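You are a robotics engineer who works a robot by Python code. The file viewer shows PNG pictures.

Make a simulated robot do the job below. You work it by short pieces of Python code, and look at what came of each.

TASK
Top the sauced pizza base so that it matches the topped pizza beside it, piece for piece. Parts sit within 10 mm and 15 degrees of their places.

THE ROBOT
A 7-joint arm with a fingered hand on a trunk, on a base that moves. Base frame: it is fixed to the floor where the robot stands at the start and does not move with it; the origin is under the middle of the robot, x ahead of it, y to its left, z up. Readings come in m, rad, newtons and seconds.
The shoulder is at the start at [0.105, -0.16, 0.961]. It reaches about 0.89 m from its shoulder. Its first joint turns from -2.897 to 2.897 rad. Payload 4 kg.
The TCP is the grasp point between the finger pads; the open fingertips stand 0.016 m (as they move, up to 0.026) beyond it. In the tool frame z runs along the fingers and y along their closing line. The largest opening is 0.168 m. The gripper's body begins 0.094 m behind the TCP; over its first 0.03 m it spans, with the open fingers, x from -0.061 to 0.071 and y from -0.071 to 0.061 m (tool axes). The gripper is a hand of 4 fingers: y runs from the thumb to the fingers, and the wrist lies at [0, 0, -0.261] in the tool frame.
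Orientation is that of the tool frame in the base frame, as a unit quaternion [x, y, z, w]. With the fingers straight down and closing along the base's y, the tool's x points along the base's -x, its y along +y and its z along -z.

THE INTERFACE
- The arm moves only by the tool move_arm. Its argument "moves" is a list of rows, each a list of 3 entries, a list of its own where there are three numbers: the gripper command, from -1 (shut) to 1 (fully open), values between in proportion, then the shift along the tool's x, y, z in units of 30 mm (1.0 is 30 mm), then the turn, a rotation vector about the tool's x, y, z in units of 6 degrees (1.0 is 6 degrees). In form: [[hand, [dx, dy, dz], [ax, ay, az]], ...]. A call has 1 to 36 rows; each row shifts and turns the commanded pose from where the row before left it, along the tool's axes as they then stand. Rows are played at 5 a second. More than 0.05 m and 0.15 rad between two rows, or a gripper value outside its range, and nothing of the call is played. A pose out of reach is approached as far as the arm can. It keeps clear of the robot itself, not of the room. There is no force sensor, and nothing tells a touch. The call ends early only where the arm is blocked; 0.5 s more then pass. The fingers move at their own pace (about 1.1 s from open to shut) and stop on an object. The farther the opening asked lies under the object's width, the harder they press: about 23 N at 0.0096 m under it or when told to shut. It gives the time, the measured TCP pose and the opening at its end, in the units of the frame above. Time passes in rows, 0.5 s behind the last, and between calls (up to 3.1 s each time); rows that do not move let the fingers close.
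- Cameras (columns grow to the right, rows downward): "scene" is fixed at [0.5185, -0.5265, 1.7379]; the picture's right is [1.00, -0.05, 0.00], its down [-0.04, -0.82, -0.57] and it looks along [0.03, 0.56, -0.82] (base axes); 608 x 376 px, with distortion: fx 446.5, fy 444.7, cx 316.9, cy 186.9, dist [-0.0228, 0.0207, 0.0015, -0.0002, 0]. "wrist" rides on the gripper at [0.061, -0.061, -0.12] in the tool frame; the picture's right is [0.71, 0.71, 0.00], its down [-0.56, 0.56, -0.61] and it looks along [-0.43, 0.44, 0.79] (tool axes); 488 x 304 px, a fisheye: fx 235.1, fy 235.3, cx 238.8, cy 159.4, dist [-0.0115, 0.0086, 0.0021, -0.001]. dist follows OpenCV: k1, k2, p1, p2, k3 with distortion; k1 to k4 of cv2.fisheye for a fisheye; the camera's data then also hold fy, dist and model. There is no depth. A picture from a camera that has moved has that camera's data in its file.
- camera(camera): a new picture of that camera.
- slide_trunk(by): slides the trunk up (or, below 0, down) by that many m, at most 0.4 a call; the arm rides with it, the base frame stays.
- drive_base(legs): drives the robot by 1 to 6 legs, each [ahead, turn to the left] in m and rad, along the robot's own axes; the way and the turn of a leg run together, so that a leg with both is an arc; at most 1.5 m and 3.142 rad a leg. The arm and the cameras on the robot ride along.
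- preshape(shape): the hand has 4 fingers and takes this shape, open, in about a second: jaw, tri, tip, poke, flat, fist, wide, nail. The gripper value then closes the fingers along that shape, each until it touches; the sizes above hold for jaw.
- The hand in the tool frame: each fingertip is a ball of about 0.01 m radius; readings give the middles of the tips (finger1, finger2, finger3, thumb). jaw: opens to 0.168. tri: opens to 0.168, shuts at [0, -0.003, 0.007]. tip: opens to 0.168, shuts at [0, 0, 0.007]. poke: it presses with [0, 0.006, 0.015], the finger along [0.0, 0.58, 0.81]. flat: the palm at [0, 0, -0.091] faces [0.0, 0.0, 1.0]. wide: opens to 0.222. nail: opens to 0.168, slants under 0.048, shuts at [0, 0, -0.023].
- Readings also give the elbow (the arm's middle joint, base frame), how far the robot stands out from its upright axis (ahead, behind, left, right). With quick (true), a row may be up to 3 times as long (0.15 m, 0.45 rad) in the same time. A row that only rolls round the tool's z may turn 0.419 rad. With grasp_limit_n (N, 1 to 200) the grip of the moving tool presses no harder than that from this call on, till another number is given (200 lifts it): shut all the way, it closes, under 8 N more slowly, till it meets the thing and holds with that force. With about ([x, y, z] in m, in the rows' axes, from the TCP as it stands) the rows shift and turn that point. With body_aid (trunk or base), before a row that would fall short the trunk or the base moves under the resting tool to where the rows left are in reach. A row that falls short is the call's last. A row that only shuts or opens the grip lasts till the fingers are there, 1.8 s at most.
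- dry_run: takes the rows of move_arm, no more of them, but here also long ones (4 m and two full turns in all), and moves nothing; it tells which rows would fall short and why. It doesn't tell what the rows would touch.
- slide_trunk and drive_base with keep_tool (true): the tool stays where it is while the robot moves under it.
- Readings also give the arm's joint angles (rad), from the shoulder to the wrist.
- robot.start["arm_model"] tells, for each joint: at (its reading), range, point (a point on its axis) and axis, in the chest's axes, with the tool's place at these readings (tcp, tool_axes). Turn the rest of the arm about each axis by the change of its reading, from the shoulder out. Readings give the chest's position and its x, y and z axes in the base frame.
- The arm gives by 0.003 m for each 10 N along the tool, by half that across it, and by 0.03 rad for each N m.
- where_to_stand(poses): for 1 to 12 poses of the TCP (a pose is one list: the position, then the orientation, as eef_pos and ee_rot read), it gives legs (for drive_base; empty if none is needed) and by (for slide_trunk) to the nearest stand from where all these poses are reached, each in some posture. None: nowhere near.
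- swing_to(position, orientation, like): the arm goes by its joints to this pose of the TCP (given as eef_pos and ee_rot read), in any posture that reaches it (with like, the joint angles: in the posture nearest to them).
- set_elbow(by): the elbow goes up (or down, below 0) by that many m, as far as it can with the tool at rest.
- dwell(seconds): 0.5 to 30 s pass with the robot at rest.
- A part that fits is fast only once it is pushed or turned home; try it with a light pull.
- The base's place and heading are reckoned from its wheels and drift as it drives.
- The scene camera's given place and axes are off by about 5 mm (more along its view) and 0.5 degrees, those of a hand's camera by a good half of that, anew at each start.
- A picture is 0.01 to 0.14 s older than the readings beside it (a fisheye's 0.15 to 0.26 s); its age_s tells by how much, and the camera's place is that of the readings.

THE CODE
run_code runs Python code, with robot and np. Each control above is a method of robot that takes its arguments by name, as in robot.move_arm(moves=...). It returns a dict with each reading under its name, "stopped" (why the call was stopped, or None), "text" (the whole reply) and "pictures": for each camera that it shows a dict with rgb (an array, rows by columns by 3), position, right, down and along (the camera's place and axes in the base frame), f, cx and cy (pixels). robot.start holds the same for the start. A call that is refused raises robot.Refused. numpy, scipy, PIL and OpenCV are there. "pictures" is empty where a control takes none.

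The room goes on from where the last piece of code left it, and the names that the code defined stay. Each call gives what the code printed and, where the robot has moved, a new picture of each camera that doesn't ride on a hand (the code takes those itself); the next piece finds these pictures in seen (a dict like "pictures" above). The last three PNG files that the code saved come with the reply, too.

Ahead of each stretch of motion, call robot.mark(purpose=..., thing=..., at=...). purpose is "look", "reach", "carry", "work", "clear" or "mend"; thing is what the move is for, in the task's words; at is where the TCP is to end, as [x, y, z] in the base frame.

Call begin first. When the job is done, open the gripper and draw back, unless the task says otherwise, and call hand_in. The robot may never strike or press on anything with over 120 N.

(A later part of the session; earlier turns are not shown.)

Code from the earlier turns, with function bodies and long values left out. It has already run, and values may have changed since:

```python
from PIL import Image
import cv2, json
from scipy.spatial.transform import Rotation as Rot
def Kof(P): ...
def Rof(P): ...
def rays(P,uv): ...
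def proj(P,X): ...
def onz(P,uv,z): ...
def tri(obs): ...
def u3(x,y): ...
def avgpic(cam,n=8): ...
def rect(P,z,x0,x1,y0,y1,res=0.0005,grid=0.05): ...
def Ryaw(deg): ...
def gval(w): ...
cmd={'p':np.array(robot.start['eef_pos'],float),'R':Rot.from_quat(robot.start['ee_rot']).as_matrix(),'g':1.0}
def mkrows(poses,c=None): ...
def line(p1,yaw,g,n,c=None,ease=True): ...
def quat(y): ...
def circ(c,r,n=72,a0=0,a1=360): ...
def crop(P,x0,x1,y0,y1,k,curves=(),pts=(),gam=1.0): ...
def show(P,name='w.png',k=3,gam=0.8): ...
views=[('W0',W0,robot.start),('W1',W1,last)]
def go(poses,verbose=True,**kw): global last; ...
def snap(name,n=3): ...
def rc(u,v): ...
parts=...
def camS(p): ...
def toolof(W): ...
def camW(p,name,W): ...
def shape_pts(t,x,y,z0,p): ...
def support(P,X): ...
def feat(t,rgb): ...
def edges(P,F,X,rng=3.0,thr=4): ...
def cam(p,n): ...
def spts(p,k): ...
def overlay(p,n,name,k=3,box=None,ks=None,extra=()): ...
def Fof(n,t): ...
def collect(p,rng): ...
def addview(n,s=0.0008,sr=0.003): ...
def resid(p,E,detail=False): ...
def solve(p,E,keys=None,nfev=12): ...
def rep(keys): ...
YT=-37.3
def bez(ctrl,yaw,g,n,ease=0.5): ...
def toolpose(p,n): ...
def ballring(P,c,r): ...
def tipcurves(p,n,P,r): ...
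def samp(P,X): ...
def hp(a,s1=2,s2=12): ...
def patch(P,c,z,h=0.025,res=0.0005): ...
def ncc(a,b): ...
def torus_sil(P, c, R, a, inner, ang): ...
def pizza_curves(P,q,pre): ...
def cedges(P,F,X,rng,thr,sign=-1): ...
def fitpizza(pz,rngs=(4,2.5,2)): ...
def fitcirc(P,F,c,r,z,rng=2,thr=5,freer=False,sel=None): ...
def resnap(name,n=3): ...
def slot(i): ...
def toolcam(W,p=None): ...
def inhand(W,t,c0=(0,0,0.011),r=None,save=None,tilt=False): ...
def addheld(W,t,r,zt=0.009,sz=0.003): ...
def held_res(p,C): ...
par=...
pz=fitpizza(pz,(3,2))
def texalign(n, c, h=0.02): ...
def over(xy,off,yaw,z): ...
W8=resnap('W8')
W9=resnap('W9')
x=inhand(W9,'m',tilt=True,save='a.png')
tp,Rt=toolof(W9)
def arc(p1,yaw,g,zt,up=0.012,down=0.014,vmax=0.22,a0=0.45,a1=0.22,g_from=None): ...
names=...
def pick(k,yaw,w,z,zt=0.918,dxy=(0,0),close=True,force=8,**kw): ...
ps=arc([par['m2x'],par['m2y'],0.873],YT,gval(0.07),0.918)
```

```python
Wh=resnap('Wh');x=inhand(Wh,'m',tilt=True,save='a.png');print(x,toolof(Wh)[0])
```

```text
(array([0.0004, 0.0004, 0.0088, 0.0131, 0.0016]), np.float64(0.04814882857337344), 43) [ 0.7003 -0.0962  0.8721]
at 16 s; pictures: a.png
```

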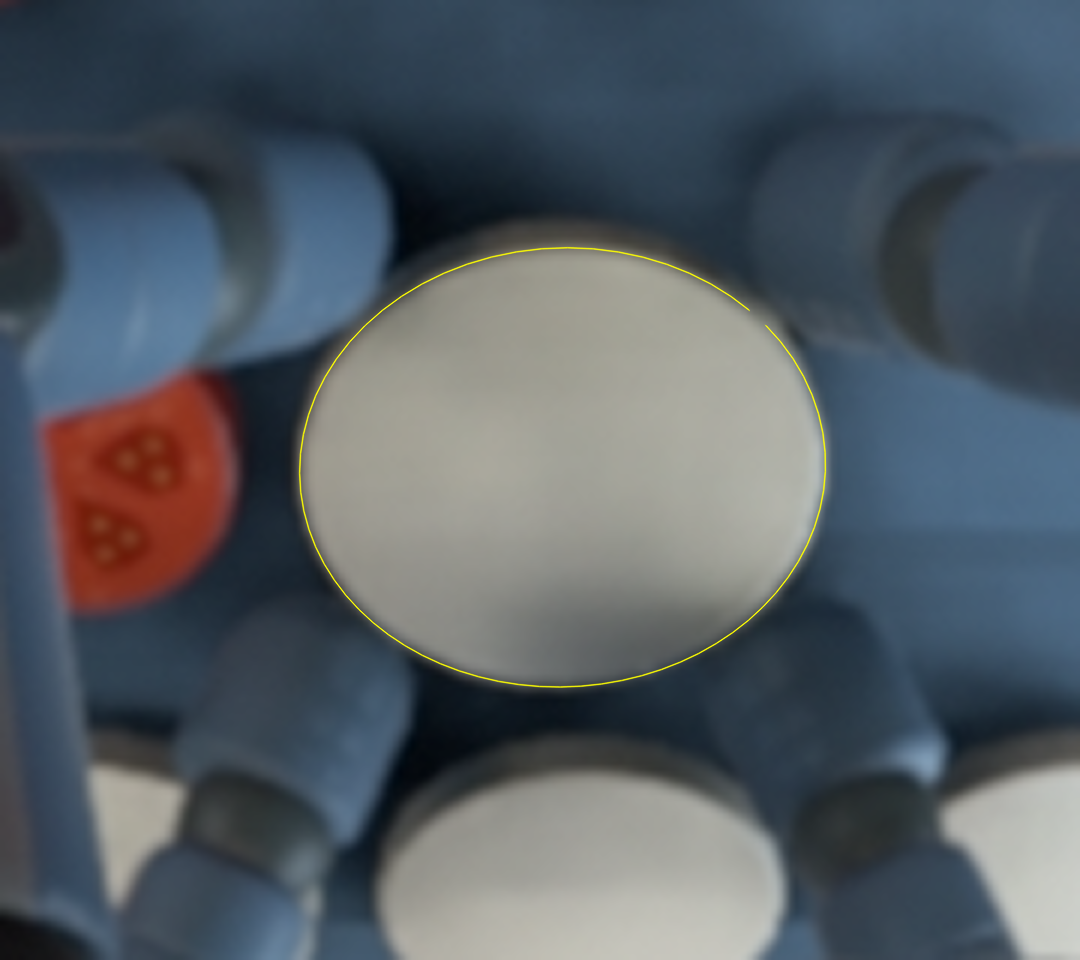

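```python
def carry(k,xy,off,yaw,z,zt=0.92,**kw):
    tgt=over(xy,off,yaw,z)
    robot.mark(purpose='carry',thing=names[parts[k][0]],at=tgt.round(4).tolist())
    ps=arc(tgt,yaw,cmd['g'],zt,**kw);print(k,'rows',len(ps));return go(ps)
def release(k,w):
    robot.mark(purpose='clear',thing=names[parts[k][0]],at=cmd['p'].round(4).tolist())
    return go([(cmd['p'],cmd['R'],gval(w))])
def where(t,name='Wp',save=None,c0=(0,0,0.012)):
    W=resnap(name);x,m,n=inhand(W,t,c0=c0,tilt=True,save=save);tp,Rt=toolof(W)
    X=tp+Rt@x[:3];print('  in hand mm',(x[:3]*1000).round(1),'tilt',x[3:].round(3),'fit',round(m,2),n,'| world',X.round(4),'tcp',tp.round(4));return x,X
SY={0:-37.2,1:-67.2,2:-7.2,3:-37.2,4:-67.2,5:-7.2}
r=carry('m2',slot(1),x[0][:2],SY[1],0.876)
x,X=where('m',save='a.png');print(slot(1))
```

```text
m2 rows 14
t 19.0 stop None pos [0.5551, 0.2493, 0.8779] err mm [ 0.6 -0.7  1.9] rot err [ 0.0061 -0.0017 -0.0009] open 0.055
   tips [[0.0358, 0.0001, 0.0061], [0.0004, 0.037, 0.008], [-0.0362, -0.0001, 0.0061], [0.0001, -0.035, 0.0061]] 
   q [0.314, -1.241, 0.347, 1.841, -0.003, 0.949, 0.529] chest z 1.0392
  in hand mm [0.2 1.8 8.9] tilt [0.023 0.004] fit 0.03 43 | world [0.5567 0.2509 0.8687] tcp [0.5551 0.25   0.8776]
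[0.5547 0.2505]
at 19 s; pictures: scene, a.png
```

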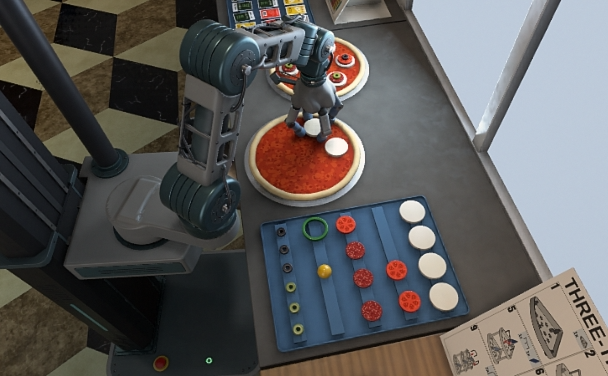

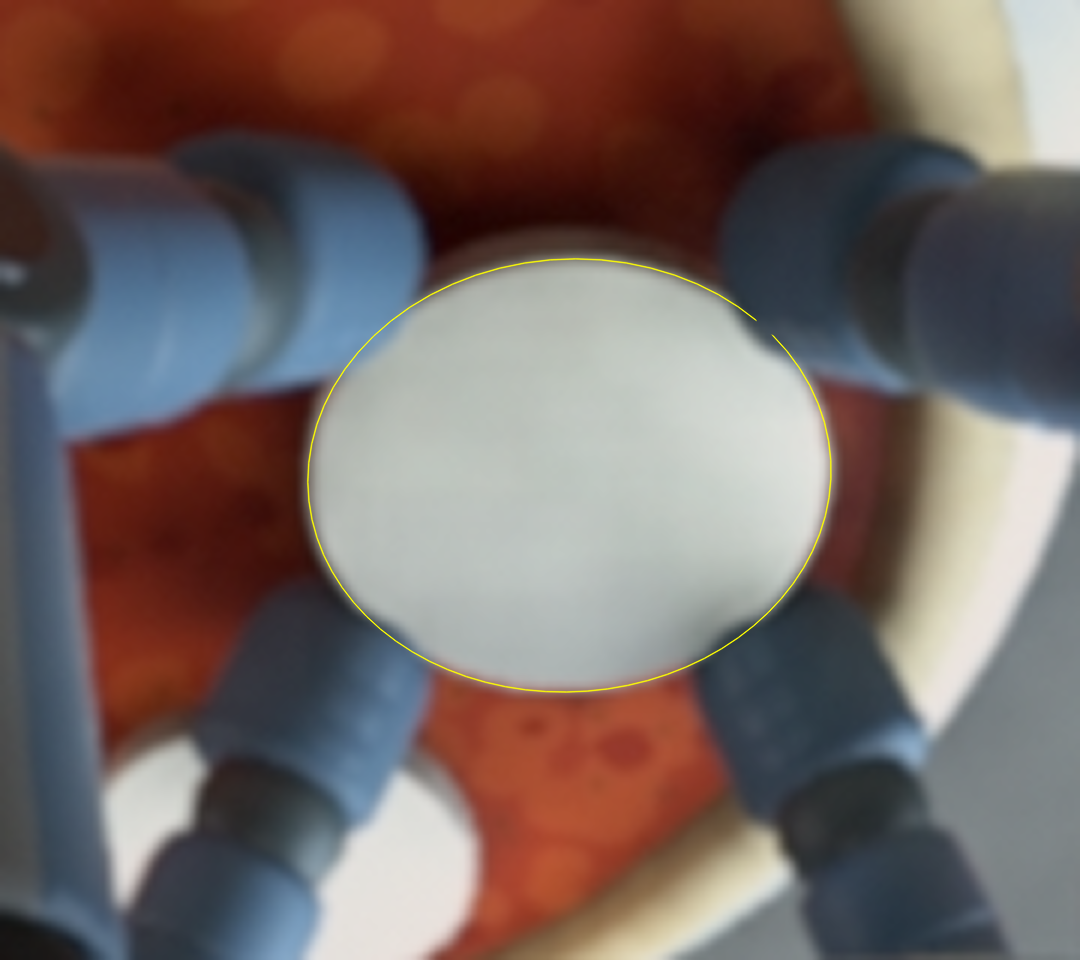

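```python
r=release('m2',0.066)
x,X=where('m',save='a.png');print(slot(1))
```

```text
t 20.2 stop None pos [0.5548, 0.2496, 0.8776] err mm [ 0.3 -0.4  1.6] rot err [ 0.0044 -0.0005 -0.0009] open 0.067
   tips [[0.0418, 0.0, 0.0057], [0.0004, 0.0433, 0.006], [-0.0423, 0.0006, 0.0058], [0.0003, -0.0418, 0.0066]] 
   q [0.314, -1.241, 0.347, 1.84, -0.003, 0.949, 0.531] chest z 1.039
  in hand mm [ 0.2  1.4 14.3] tilt [ 0.01  -0.004] fit 0.01 43 | world [0.5559 0.2511 0.863 ] tcp [0.5547 0.2504 0.8773]
[0.5547 0.2505]
at 20 s; pictures: scene, a.png
```

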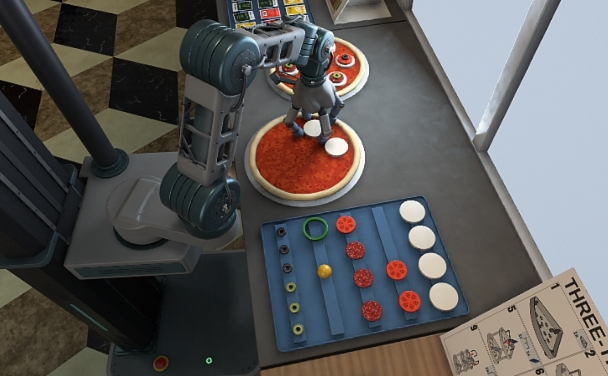

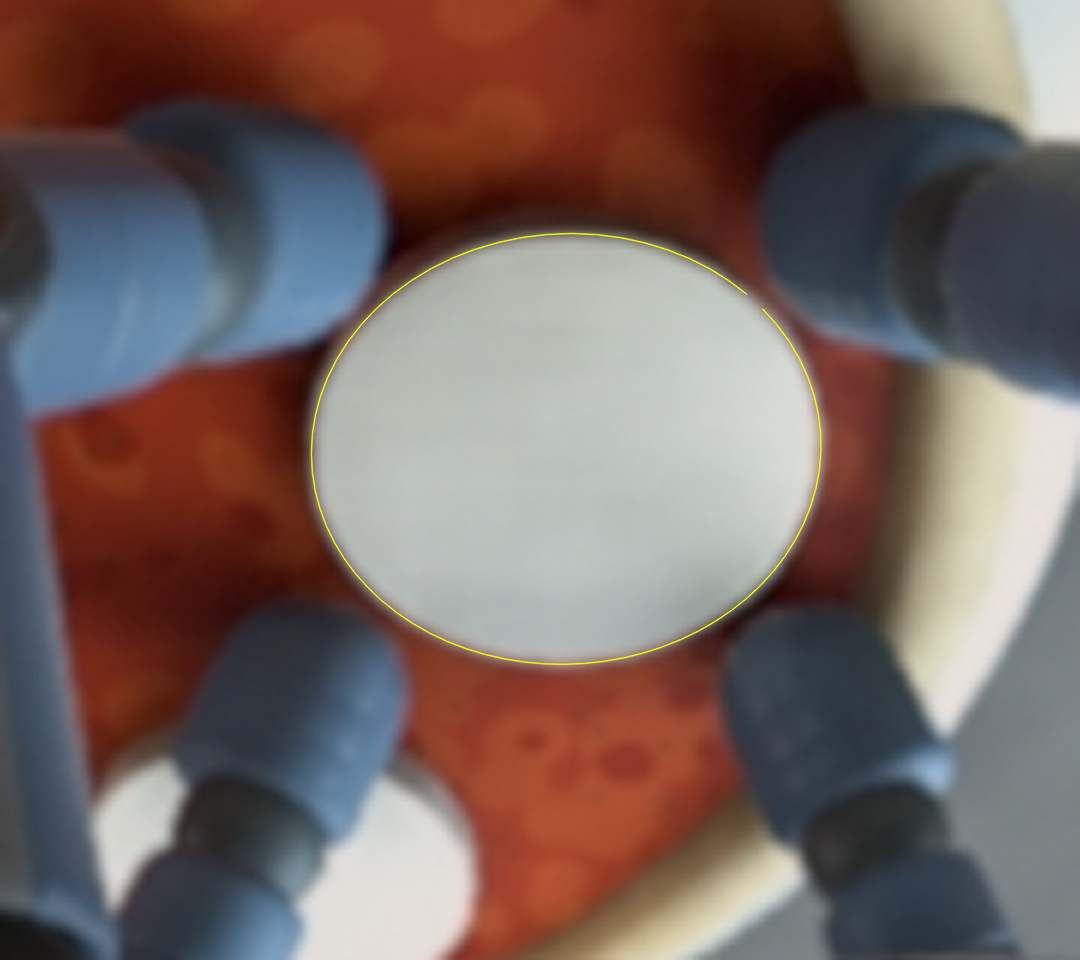

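```python
placed={'m1':np.array([0.6059,0.1867]),'m2':X[:2].copy()}
r=pick('m3',YT,0.069,0.874)
x,X=where('m',save='a.png')
```

```text
m3 rows 15
t 24.3 stop None pos [0.7627, -0.0147, 0.8725] err mm [-1.  -1.  -1.5] rot err [ 0.0032 -0.0032 -0.0007] open 0.0532
   tips [[0.0381, 0.0002, 0.0059], [-0.0005, 0.0369, 0.0062], [-0.0346, -0.0003, 0.0071], [0.0008, -0.0356, 0.0067]] 
   q [0.606, -0.778, 0.665, 1.351, -0.007, 1.122, -0.74] chest z 1.0396
  in hand mm [ 1.8  1.2 10.3] tilt [ 0.015 -0.001] fit 0.02 43 | world [ 0.7636 -0.0126  0.8624] tcp [ 0.7643 -0.0147  0.8727]
at 24 s; pictures: scene, a.png
```

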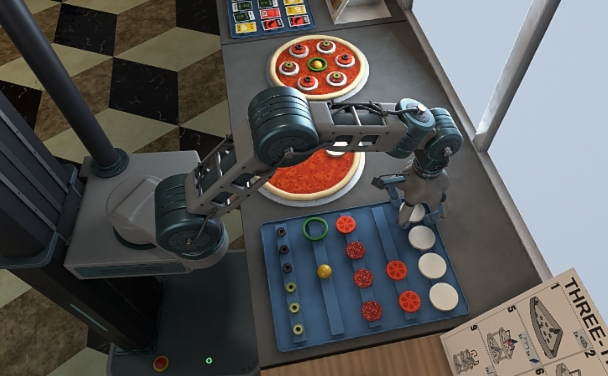

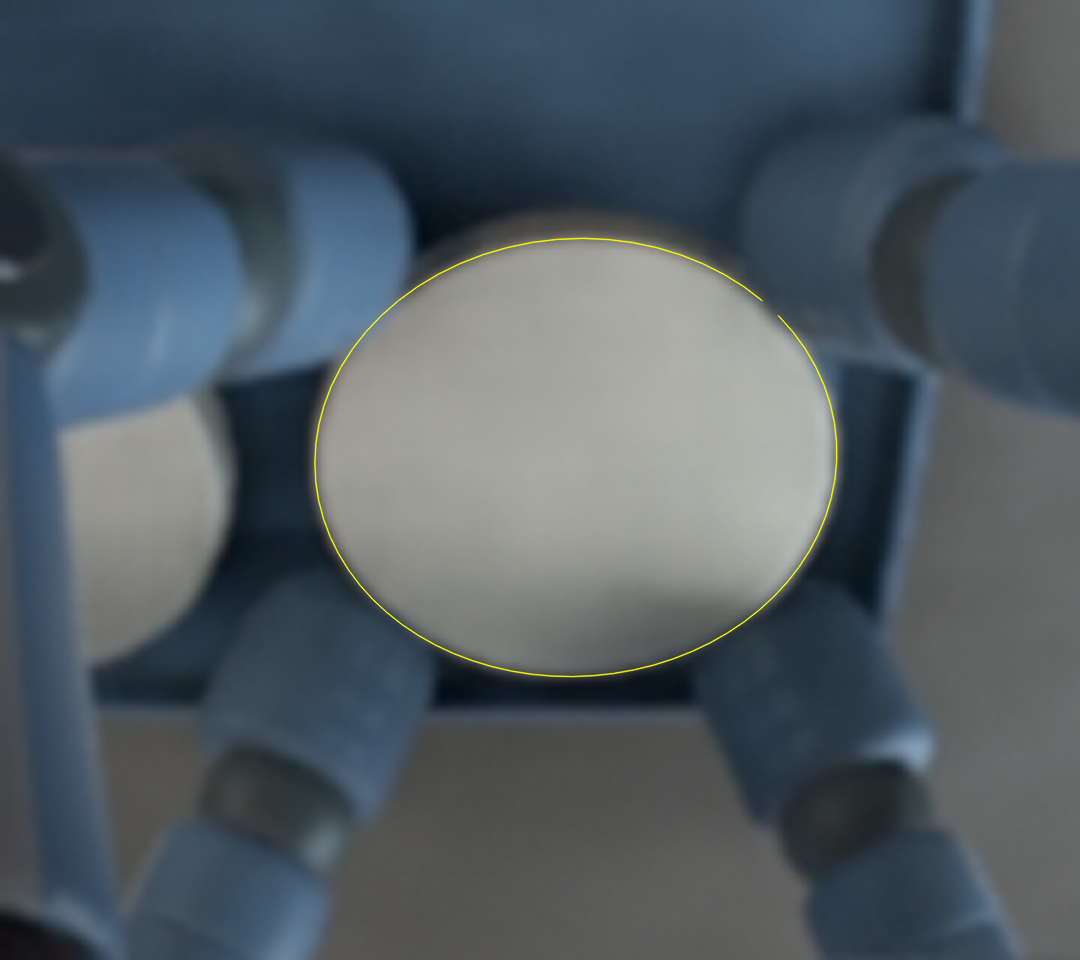

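```python
def putdown(k,xy,off,yaw,z,w,tol=0.004,c0=(0,0,0.011),**kw):
    t=parts[k][0]
    r=carry(k,xy,off,yaw,z,**kw)
    x,X=where(t,c0=c0);d=np.linalg.norm(X[:2]-xy);print('  off place mm',((X[:2]-xy)*1000).round(1))
    if r['stopped'] or d>tol or abs(r['eef_pos'][2]-z)>0.004: 
        where(t,save='a.png',c0=c0);print('HOLD');return False
    release(k,w);x,X=where(t,save='a.png',c0=(x[0],x[1],x[2]+0.003));placed[k]=X[:2].copy();print('  lies off place mm',((X[:2]-xy)*1000).round(1));return True
putdown('m3',slot(2),x[:2],SY[2],0.877,0.066)
```

```text
m3 rows 14
t 27.6 stop None pos [0.4749, 0.2381, 0.8788] err mm [1.  0.3 1.8] rot err [ 0.0016 -0.0061 -0.0064] open 0.0522
   tips [[0.0371, -0.0006, 0.0058], [-0.0005, 0.0369, 0.0062], [-0.0354, 0.0007, 0.0059], [0.0002, -0.0337, 0.0072]] 
   q [0.363, -1.473, 0.202, 2.049, 0.005, 0.887, -0.335] chest z 1.0398
  in hand mm [ 1.6  2.  10.2] tilt [0.011 0.008] fit 0.02 43 | world [0.4742 0.2405 0.8665] tcp [0.4755 0.2383 0.8767]
  off place mm [1.9 1.3]
t 28.9 stop None pos [0.4752, 0.2366, 0.8775] err mm [ 1.3 -1.2  0.5] rot err [-0.0024 -0.0059 -0.0064] open 0.0685
   tips [[0.0427, 0.0, 0.0062], [-0.0009, 0.0424, 0.006], [-0.0399, -0.0003, 0.0063], [0.0, -0.0422, 0.0059]] 
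   q [0.363, -1.471, 0.204, 2.049, 0.005, 0.887, -0.335] chest z 1.0396
  in hand mm [ 2.4  1.5 14.1] tilt [0.005 0.013] fit 0.03 43 | world [0.473  0.239  0.8625] tcp [0.4752 0.2372 0.8766]
  lies off place mm [ 0.7 -0.3]
at 29 s; pictures: scene, a.png
```

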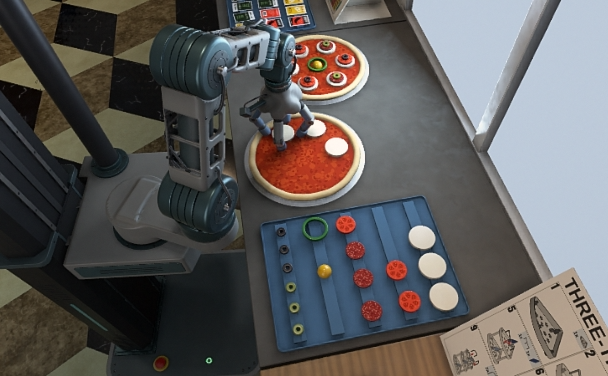

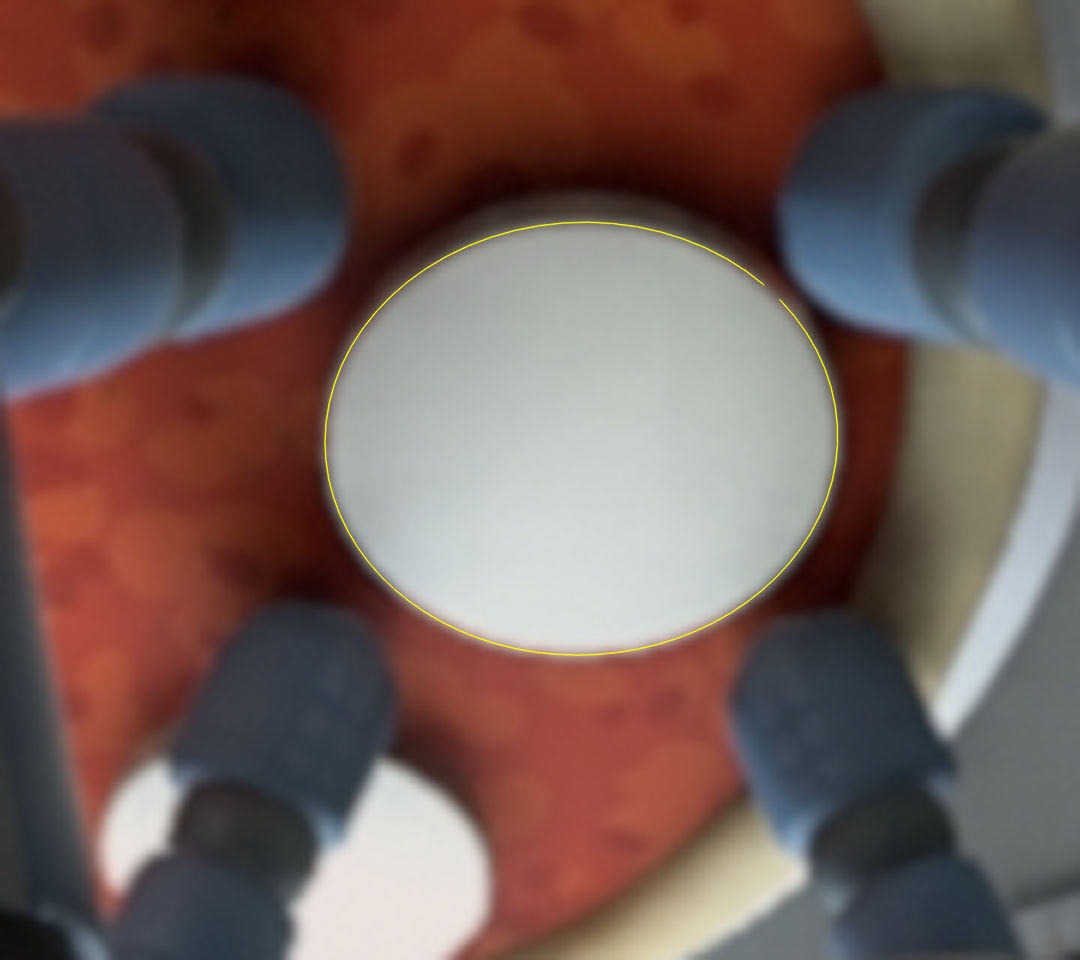

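```python
_go=go
def go(poses,verbose=True,**kw):
    t=robot.dry_run(moves=mkrows(poses)[0])['text']
    if not t.startswith('every row'): raise RuntimeError(t)
    return _go(poses,verbose,**kw)
def gripok(r,x,rlo,rhi,zhi=0.0135):
    T=np.array(r['fingertips']);rad=np.hypot(T[:,0],T[:,1]).mean()
    ok=r['stopped'] is None and rlo<rad<rhi and np.hypot(x[0],x[1])<0.004 and x[2]<zhi and np.hypot(x[3],x[4])<0.08
    print('  grip radius',round(rad,4),'ok',ok);return ok
def mozz(k,i):
    r=pick(k,YT,0.069,0.874);x,X=where('m',save='b.png')
    if gripok(r,x,0.034,0.0395): return putdown(k,slot(i),x[:2],SY[i],0.877,0.066)
print(mozz('m4',3))
```

```text
m4 rows 17
t 33.5 stop None pos [0.7722, -0.0818, 0.8732] err mm [-0.1  0.  -0.8] rot err [ 0.0013 -0.0025 -0.0007] open 0.0558
   tips [[0.036, 0.0004, 0.0063], [-0.0005, 0.0369, 0.0063], [-0.0362, 0.0002, 0.0065], [-0.0004, -0.035, 0.0058]] 
   q [0.628, -0.665, 0.681, 1.325, -0.003, 1.134, -0.88] chest z 1.0393
  in hand mm [ 0.3  1.9 11.4] tilt [ 0.009 -0.002] fit 0.03 43 | world [ 0.7728 -0.0804  0.8608] tcp [ 0.7719 -0.0821  0.8723]
  grip radius 0.036 ok True
m4 rows 14
t 36.6 stop None pos [0.4401, 0.1607, 0.8795] err mm [0.1 0.2 2.5] rot err [ 0.0013 -0.0025 -0.0025] open 0.0554
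   tips [[0.036, 0.0004, 0.0063], [-0.0005, 0.0369, 0.0063], [-0.0362, 0.0002, 0.0065], [-0.0004, -0.035, 0.0058]] 
   q [0.442, -1.539, -0.042, 2.347, 0.003, 0.833, 0.176] chest z 1.0408
  in hand mm [ 0.2  2.4 10.4] tilt [0.022 0.011] fit 0.04 43 | world [0.4416 0.1628 0.8669] tcp [0.4403 0.1608 0.8773]
  off place mm [0.7 0.6]
t 37.7 stop None pos [0.4407, 0.1612, 0.876] err mm [ 0.7  0.7 -1. ] rot err [ 0.0013 -0.0025 -0.0025] open 0.0656
   tips [[0.0414, 0.0003, 0.0058], [0.0004, 0.0432, 0.0053], [-0.0409, -0.0001, 0.0055], [0.0, -0.0403, 0.0064]] 
   q [0.443, -1.539, -0.042, 2.349, 0.002, 0.831, 0.175] chest z 1.0407
  in hand mm [ 0.2  2.9 13.9] tilt [0.007 0.009] fit 0.02 43 | world [0.4424 0.1639 0.8624] tcp [0.4408 0.1614 0.8763]
  lies off place mm [1.5 1.7]
True
at 38 s; pictures: scene, b.png, a.png
```

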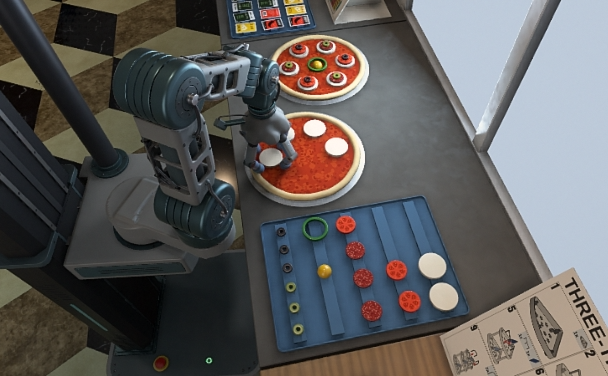

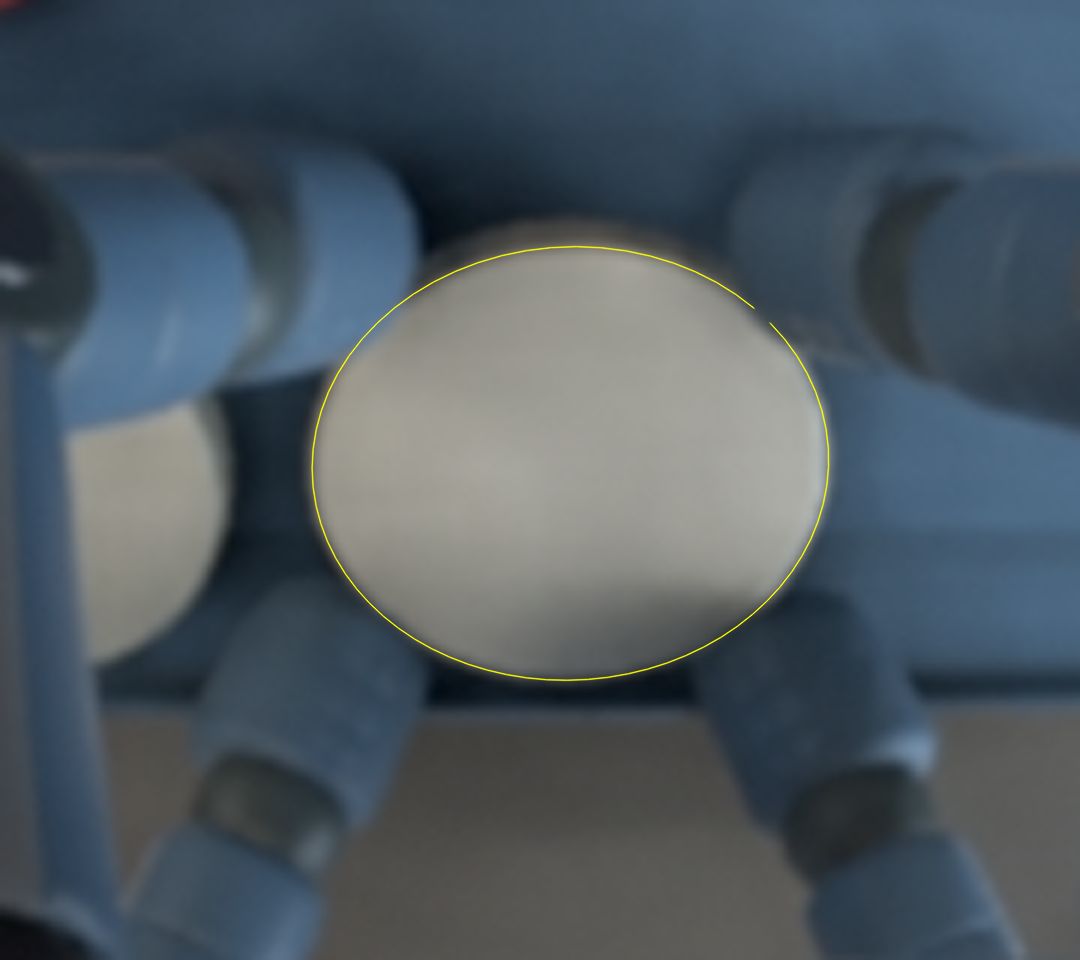

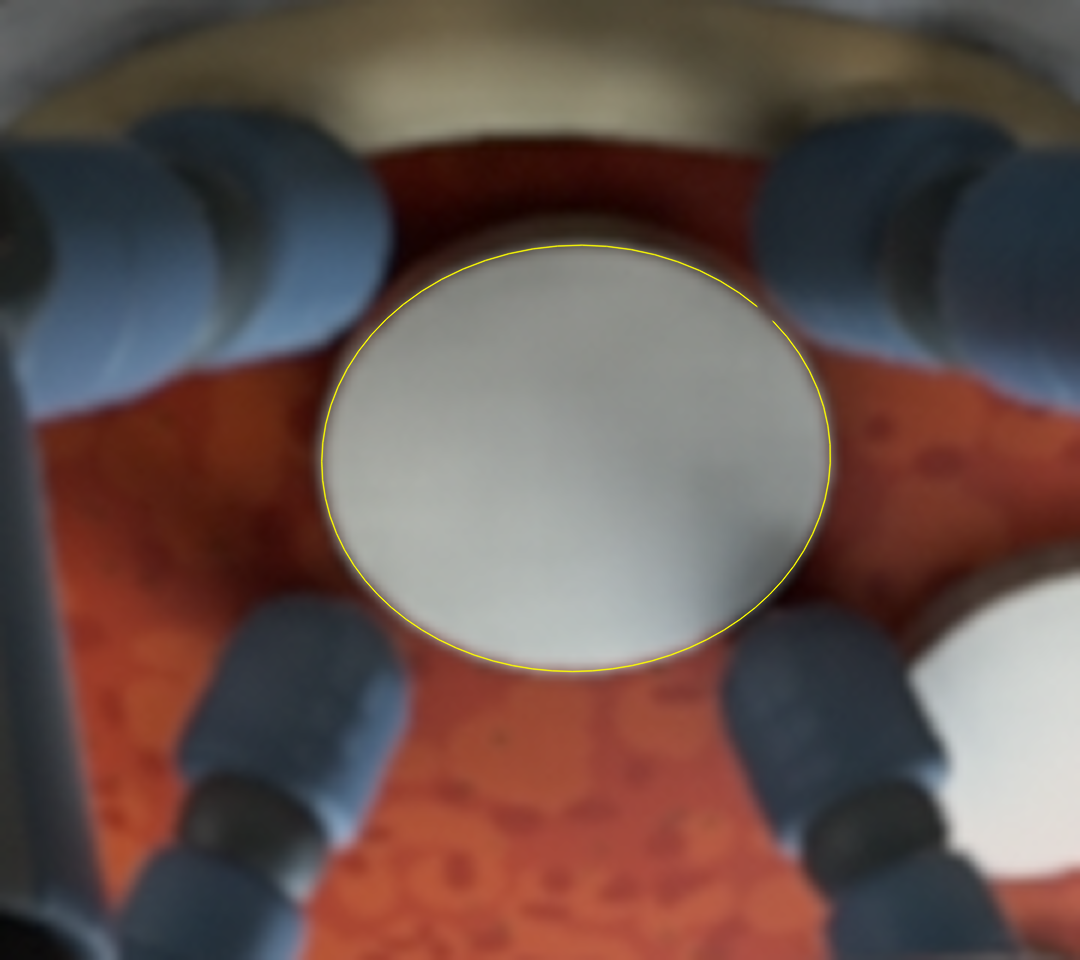

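```python
if mozz('m5',4): print(mozz('m6',5))
```

```text
m5 rows 17
t 42.5 stop None pos [0.7791, -0.1498, 0.8731] err mm [-2.3 -0.  -0.9] rot err [ 0.0013 -0.0025 -0.0007] open 0.0545
   tips [[0.036, 0.0001, 0.0073], [-0.0008, 0.0348, 0.0064], [-0.0354, -0.0002, 0.0067], [0.0002, -0.0359, 0.0059]] 
   q [0.684, -0.593, 0.74, 1.223, -0.005, 1.175, -1.005] chest z 1.04
  in hand mm [ 1.   0.2 10.2] tilt [ 0.01  -0.008] fit 0.02 43 | world [ 0.7786 -0.149   0.8619] tcp [ 0.7793 -0.1498  0.8721]
  grip radius 0.0355 ok True
m5 rows 14
t 45.6 stop None pos [0.4919, 0.0958, 0.8783] err mm [-0.2  0.4  1.3] rot err [-0.0011 -0.0017 -0.0081] open 0.0548
   tips [[0.0359, 0.0003, 0.0056], [-0.0008, 0.0348, 0.0064], [-0.0351, 0.0001, 0.0064], [0.0002, -0.0359, 0.0059]] 
   q [0.56, -1.361, -0.047, 2.358, 0.003, 0.831, 0.405] chest z 1.0401
  in hand mm [1.1 0.3 9.8] tilt [0.01  0.008] fit 0.05 43 | world [0.4916 0.0977 0.8667] tcp [0.4917 0.0966 0.8765]
  off place mm [-0.3  1.3]
t 46.8 stop None pos [0.4921, 0.0954, 0.878] err mm [ 0. -0.  1.] rot err [-0.0011 -0.0017 -0.0081] open 0.0663
   tips [[0.0415, -0.0003, 0.006], [-0.0003, 0.0414, 0.0059], [-0.0407, 0.0, 0.006], [0.0008, -0.0422, 0.0054]] 
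   q [0.562, -1.361, -0.047, 2.358, 0.002, 0.831, 0.403] chest z 1.04
  in hand mm [ 0.8  0.1 14. ] tilt [0.01 0.  ] fit 0.07 43 | world [0.4917 0.0971 0.8622] tcp [0.4919 0.0963 0.8761]
  lies off place mm [-0.1  0.6]
m6 rows 17
t 51.0 stop None pos [0.7883, -0.2199, 0.8734] err mm [-2.1 -1.2 -0.6] rot err [ 0.      0.     -0.0064] open 0.0572
   tips [[0.037, 0.0006, 0.0068], [0.0002, 0.0379, 0.0064], [-0.0383, 0.0001, 0.0058], [0.0001, -0.0371, 0.0058]] 
   q [0.696, -0.473, 0.853, 1.026, -0.007, 1.262, -1.133] chest z 1.0419
  in hand mm [ 0.8  1.5 10.2] tilt [ 0.013 -0.01 ] fit 0.02 43 | world [ 0.789  -0.2189  0.8626] tcp [ 0.7887 -0.2205  0.8728]
  grip radius 0.0376 ok True
m6 rows 14
t 54.1 stop None pos [0.5751, 0.1054, 0.8778] err mm [ 0.2 -0.8  0.8] rot err [ 0.0017 -0.0041 -0.0084] open 0.0565
   tips [[0.035, -0.0003, 0.0059], [-0.0004, 0.0363, 0.0058], [-0.037, -0.0005, 0.0064], [-0.0006, -0.0359, 0.0064]] 
   q [0.634, -1.286, 0.225, 2.019, 0.002, 0.892, -0.789] chest z 1.0416
  in hand mm [-1.   1.2 10.1] tilt [0.015 0.012] fit 0.03 43 | world [0.5761 0.1078 0.8667] tcp [0.5749 0.1067 0.8767]
  off place mm [1.8 0. ]
t 55.4 stop None pos [0.5753, 0.105, 0.8774] err mm [ 0.4 -1.2  0.4] rot err [ 0.0017 -0.0041 -0.0084] open 0.0656
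   tips [[0.039, 0.0003, 0.0059], [0.0, 0.0408, 0.0066], [-0.0426, -0.0002, 0.0059], [-0.0002, -0.0401, 0.0065]] 
   q [0.634, -1.286, 0.227, 2.021, 0.002, 0.892, -0.789] chest z 1.0415
  in hand mm [-1.   0.7 13.6] tilt [0.006 0.006] fit 0.06 43 | world [0.5763 0.1069 0.8628] tcp [0.5751 0.1063 0.8764]
  lies off place mm [ 2.  -0.9]
True
at 55 s; pictures: scene, b.png, a.png
```

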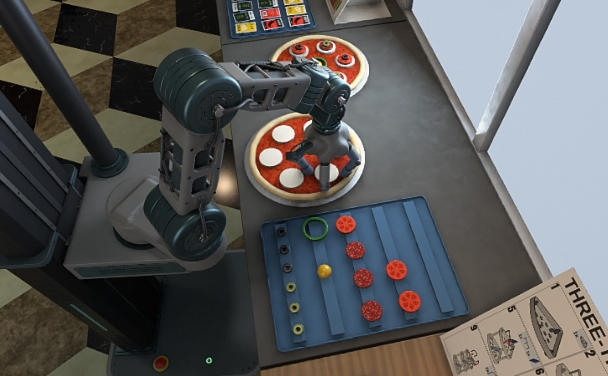

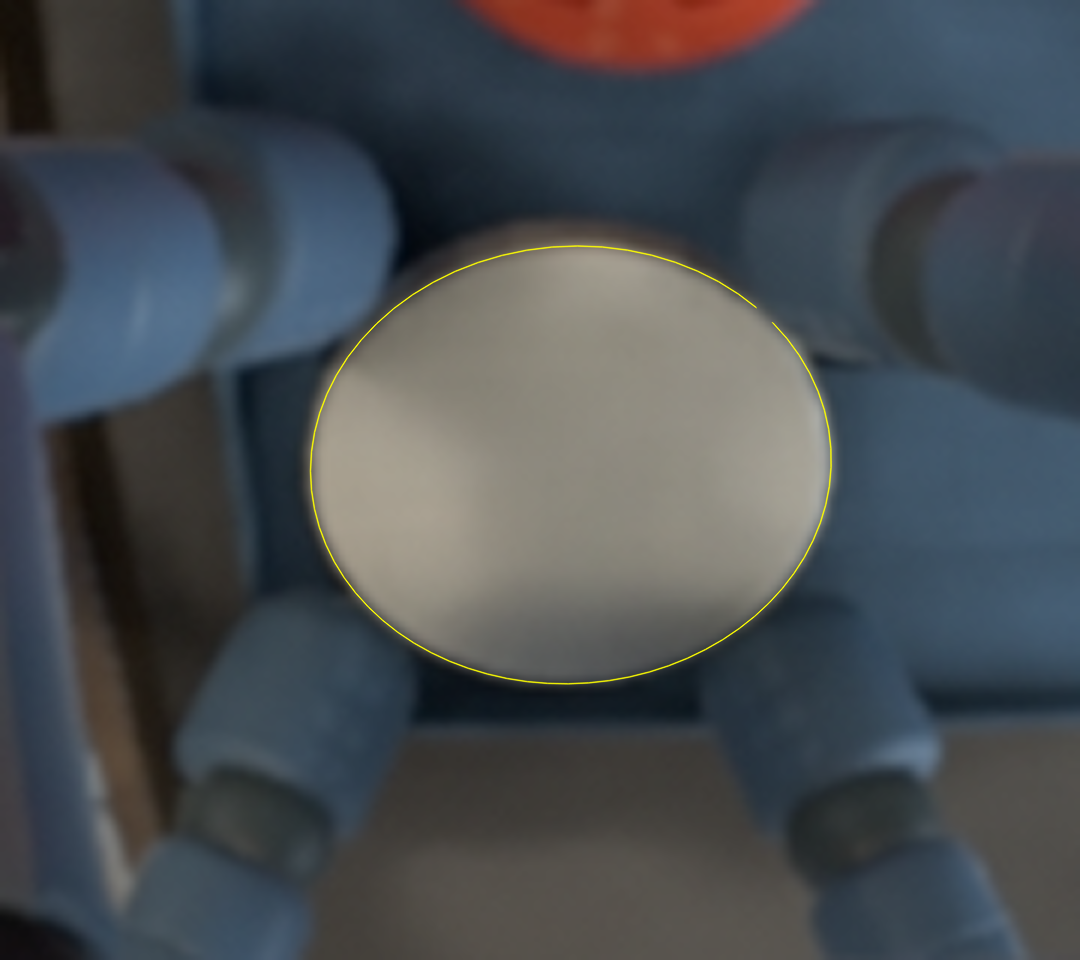

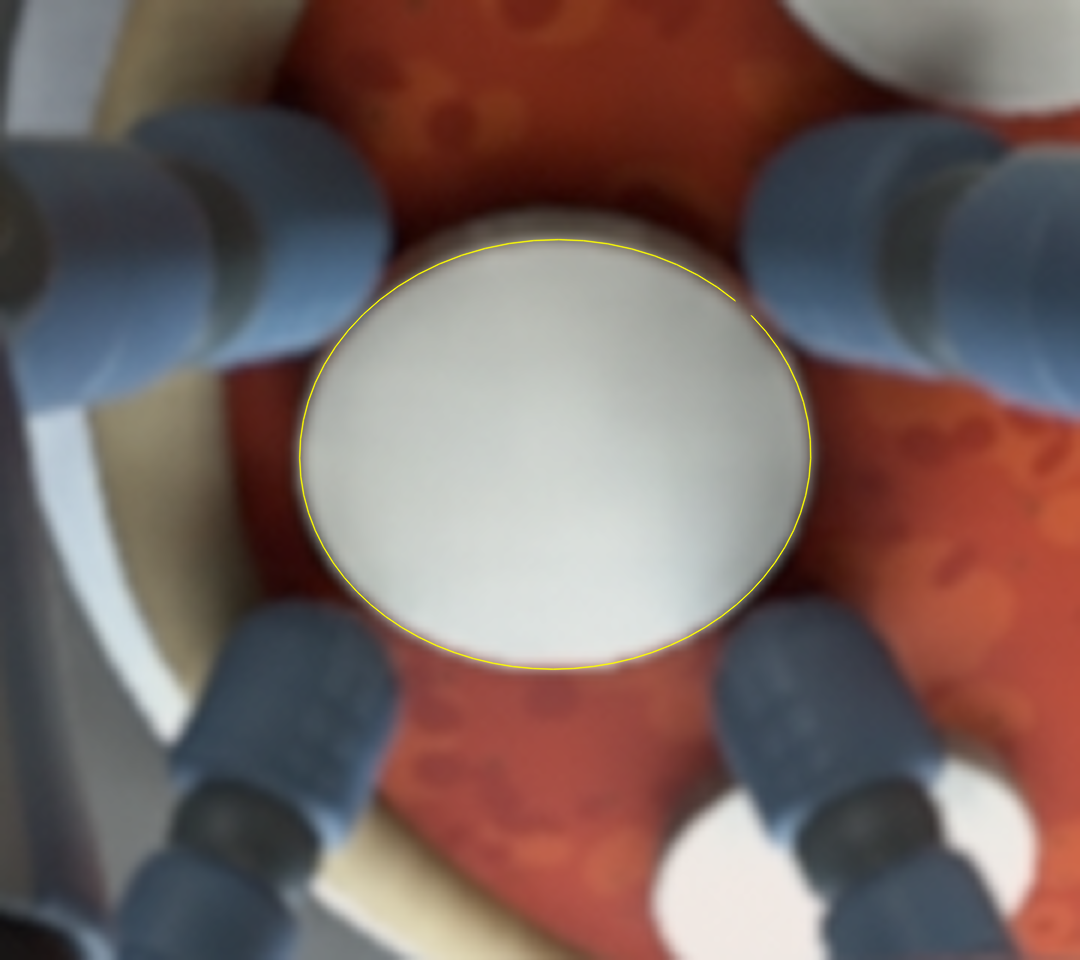

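```python
Mc=np.array([pz['Mx'],pz['My']])+[0.0003,0.001]
def mslot(i): a=np.radians(7.8+60*i);return Mc+0.0832*np.array([np.cos(a),np.sin(a)])
print([(i,n,(W['position']).round(2).tolist()) for i,(n,W,r) in enumerate(views)])
def rectp(P,c,z,h=0.035,res=0.0002):
    X,Y=np.meshgrid(np.arange(-h,h,res)+c[0],np.arange(h,-h,-res)+c[1])
    im=np.clip(samp(P,np.stack([X,Y,np.full_like(X,z)],-1)),0,255);return np.clip(255*(im/255)**0.75,0,255).astype(np.uint8)
cand=[(n,W) for n,W,r in views if W['position'][1]>0.15]
tiles=[rectp(camW(par,'none',W),mslot(4),0.8685) for n,W in cand][:8]
tiles+= [rectp(camS(par),mslot(i),0.8685) for i in (4,0,2)]+[rectp(camS(par),[par['t1x'],par['t1y']],0.862)]
while len(tiles)%4: tiles.append(tiles[0]*0)
Image.fromarray(np.vstack([np.hstack(tiles[i:i+4]) for i in range(0,len(tiles),4)])).save('a.png')
```

```text
[(0, 'W0', [0.26, -0.27, 1.27]), (1, 'W1', [0.37, -0.27, 1.27]), (2, 'W2', [0.48, -0.16, 1.13]), (3, 'W3', [0.6, -0.04, 1.03]), (4, 'W3', [0.6, -0.04, 1.03]), (5, 'W4', [0.6, -0.03, 0.99]), (6, 'W5', [0.6, -0.03, 0.99]), (7, 'W6', [0.6, -0.03, 1.01]), (8, 'W7', [0.52, 0.17, 1.02]), (9, 'W8', [0.52, 0.18, 1.0]), (10, 'W9', [0.52, 0.18, 1.0]), (11, 'Wh', [0.61, -0.11, 0.99]), (12, 'Wp', [0.47, 0.28, 1.0]), (13, 'Wp', [0.47, 0.28, 1.0]), (14, 'Wp', [0.68, -0.03, 0.99]), (15, 'Wp', [0.41, 0.19, 1.0]), (16, 'Wp', [0.41, 0.18, 1.0]), (17, 'Wp', [0.69, -0.09, 0.99]), (18, 'Wp', [0.35, 0.15, 1.0]), (19, 'Wp', [0.36, 0.15, 1.0]), (20, 'Wp', [0.69, -0.16, 0.99]), (21, 'Wp', [0.41, 0.13, 1.0]), (22, 'Wp', [0.41, 0.13, 1.0]), (23, 'Wp', [0.7, -0.23, 0.99]), (24, 'Wp', [0.51, 0.05, 1.0]), (25, 'Wp', [0.51, 0.05, 1.0])]
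at 55 s; pictures: a.png
```

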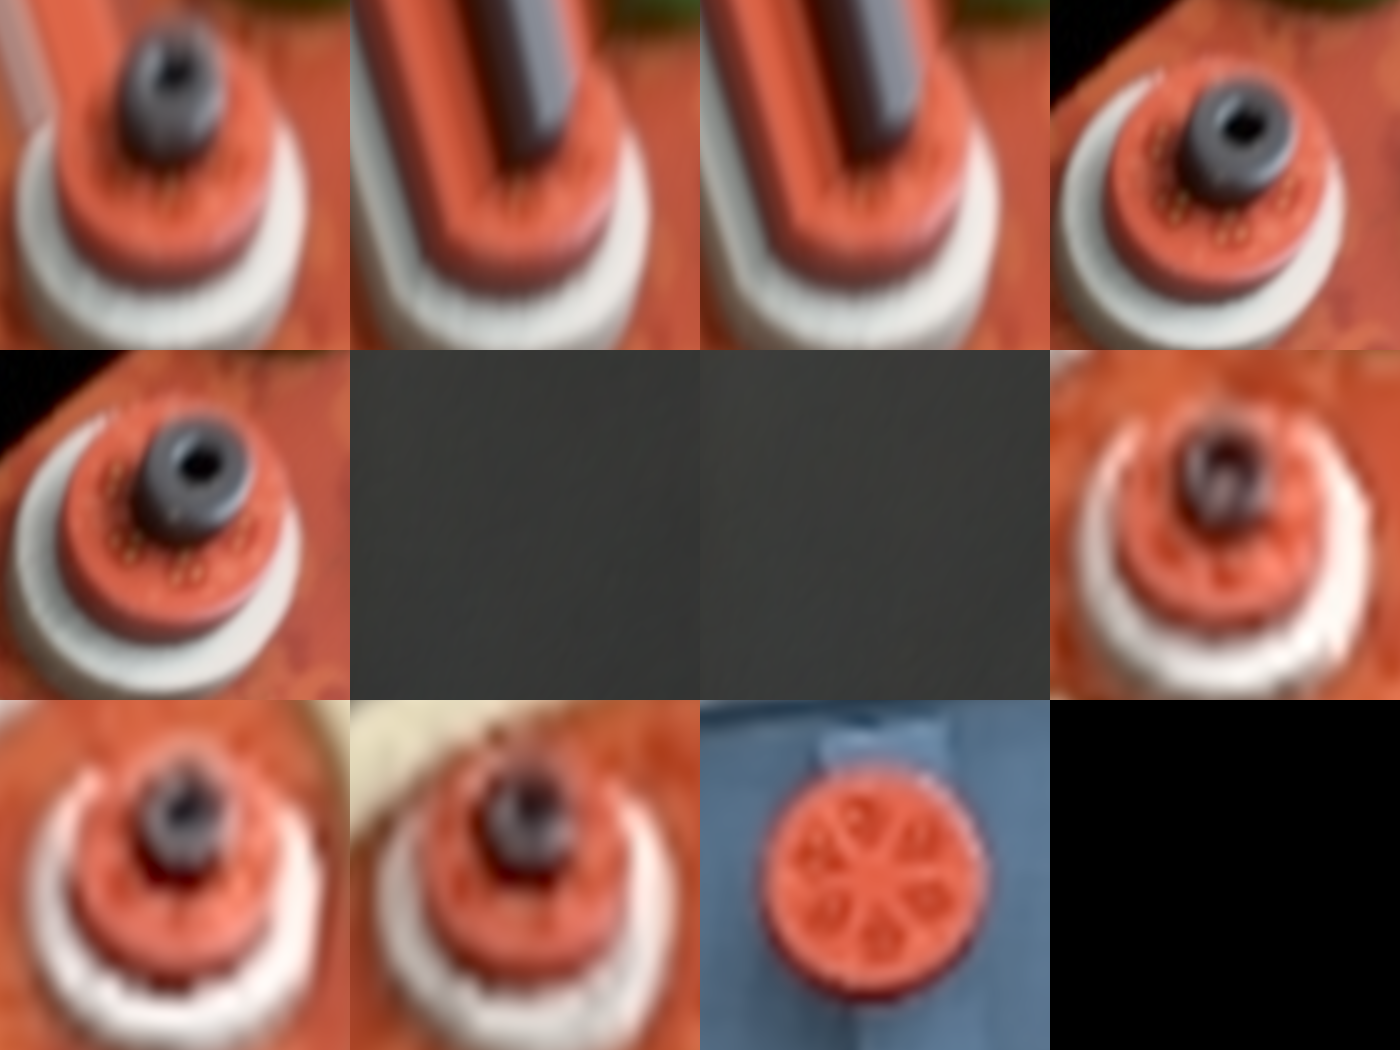

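```python
r=pick('t1',YT,0.056,0.8738)
x,X=where('t',save='a.png');print(par['t1x'],par['t1y'])
```

```text
t1 rows 10
t 58.1 stop None pos [0.6084, -0.0365, 0.8713] err mm [ 0.1  0.8 -2.5] rot err [ 0.0044 -0.0057 -0.007 ] open 0.0399
   tips [[0.0289, 0.0003, 0.0073], [0.0003, 0.0329, 0.0064], [-0.0365, 0.0003, 0.0071], [-0.0001, -0.0277, 0.0065]] 
   q [0.876, -1.147, 0.246, 2.009, -0.003, 0.88, -0.644] chest z 1.0397
  in hand mm [ 0.8 -1.8  7.2] tilt [0.022 0.001] fit 0.05 43 | world [ 0.6068 -0.0365  0.865 ] tcp [ 0.6084 -0.0356  0.8722]
0.6082870845492083 -0.0373358782690075
at 58 s; pictures: scene, a.png
```

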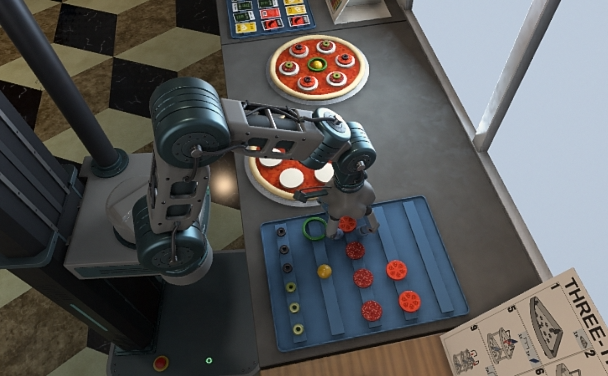

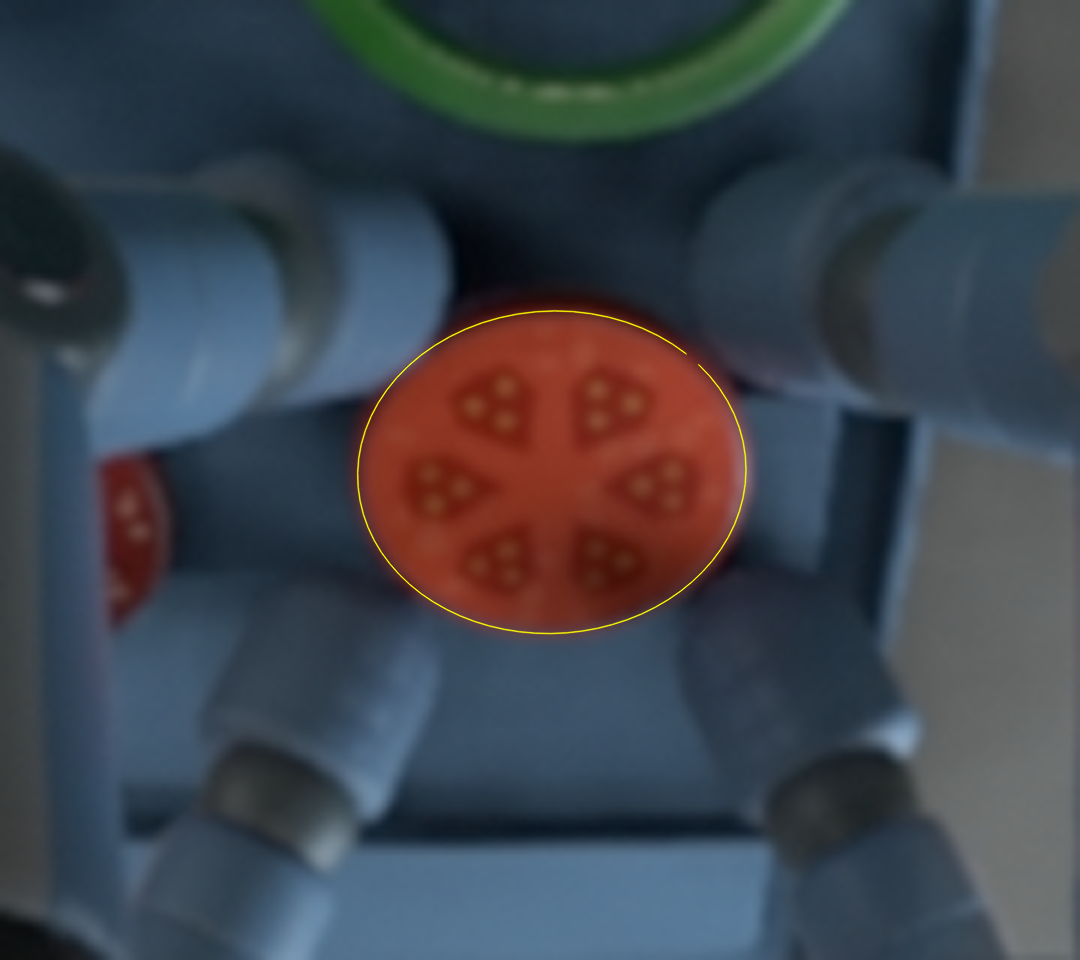

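```python
def tipsnow():
    t=robot.dry_run(moves=[[cmd['g'],[0,0,0],[0,0,0]]])['text'];T=np.array(json.loads(t.split('(base frame): ')[1].split('\n')[0]))
    return ((T-cmd['p'])@cmd['R']*1000).round(1)
print(tipsnow())
x,X=where('t',save='a.png')
```

```text
[[ 29.   -0.3   7.8]
 [  0.3  32.9   7.8]
 [-35.8  -1.2   7.8]
 [  0.  -28.5   7.8]]
  in hand mm [ 0.8 -1.8  7.2] tilt [0.019 0.001] fit 0.02 43 | world [ 0.6068 -0.0365  0.865 ] tcp [ 0.6084 -0.0356  0.8722]
at 58 s; pictures: scene, a.png
```

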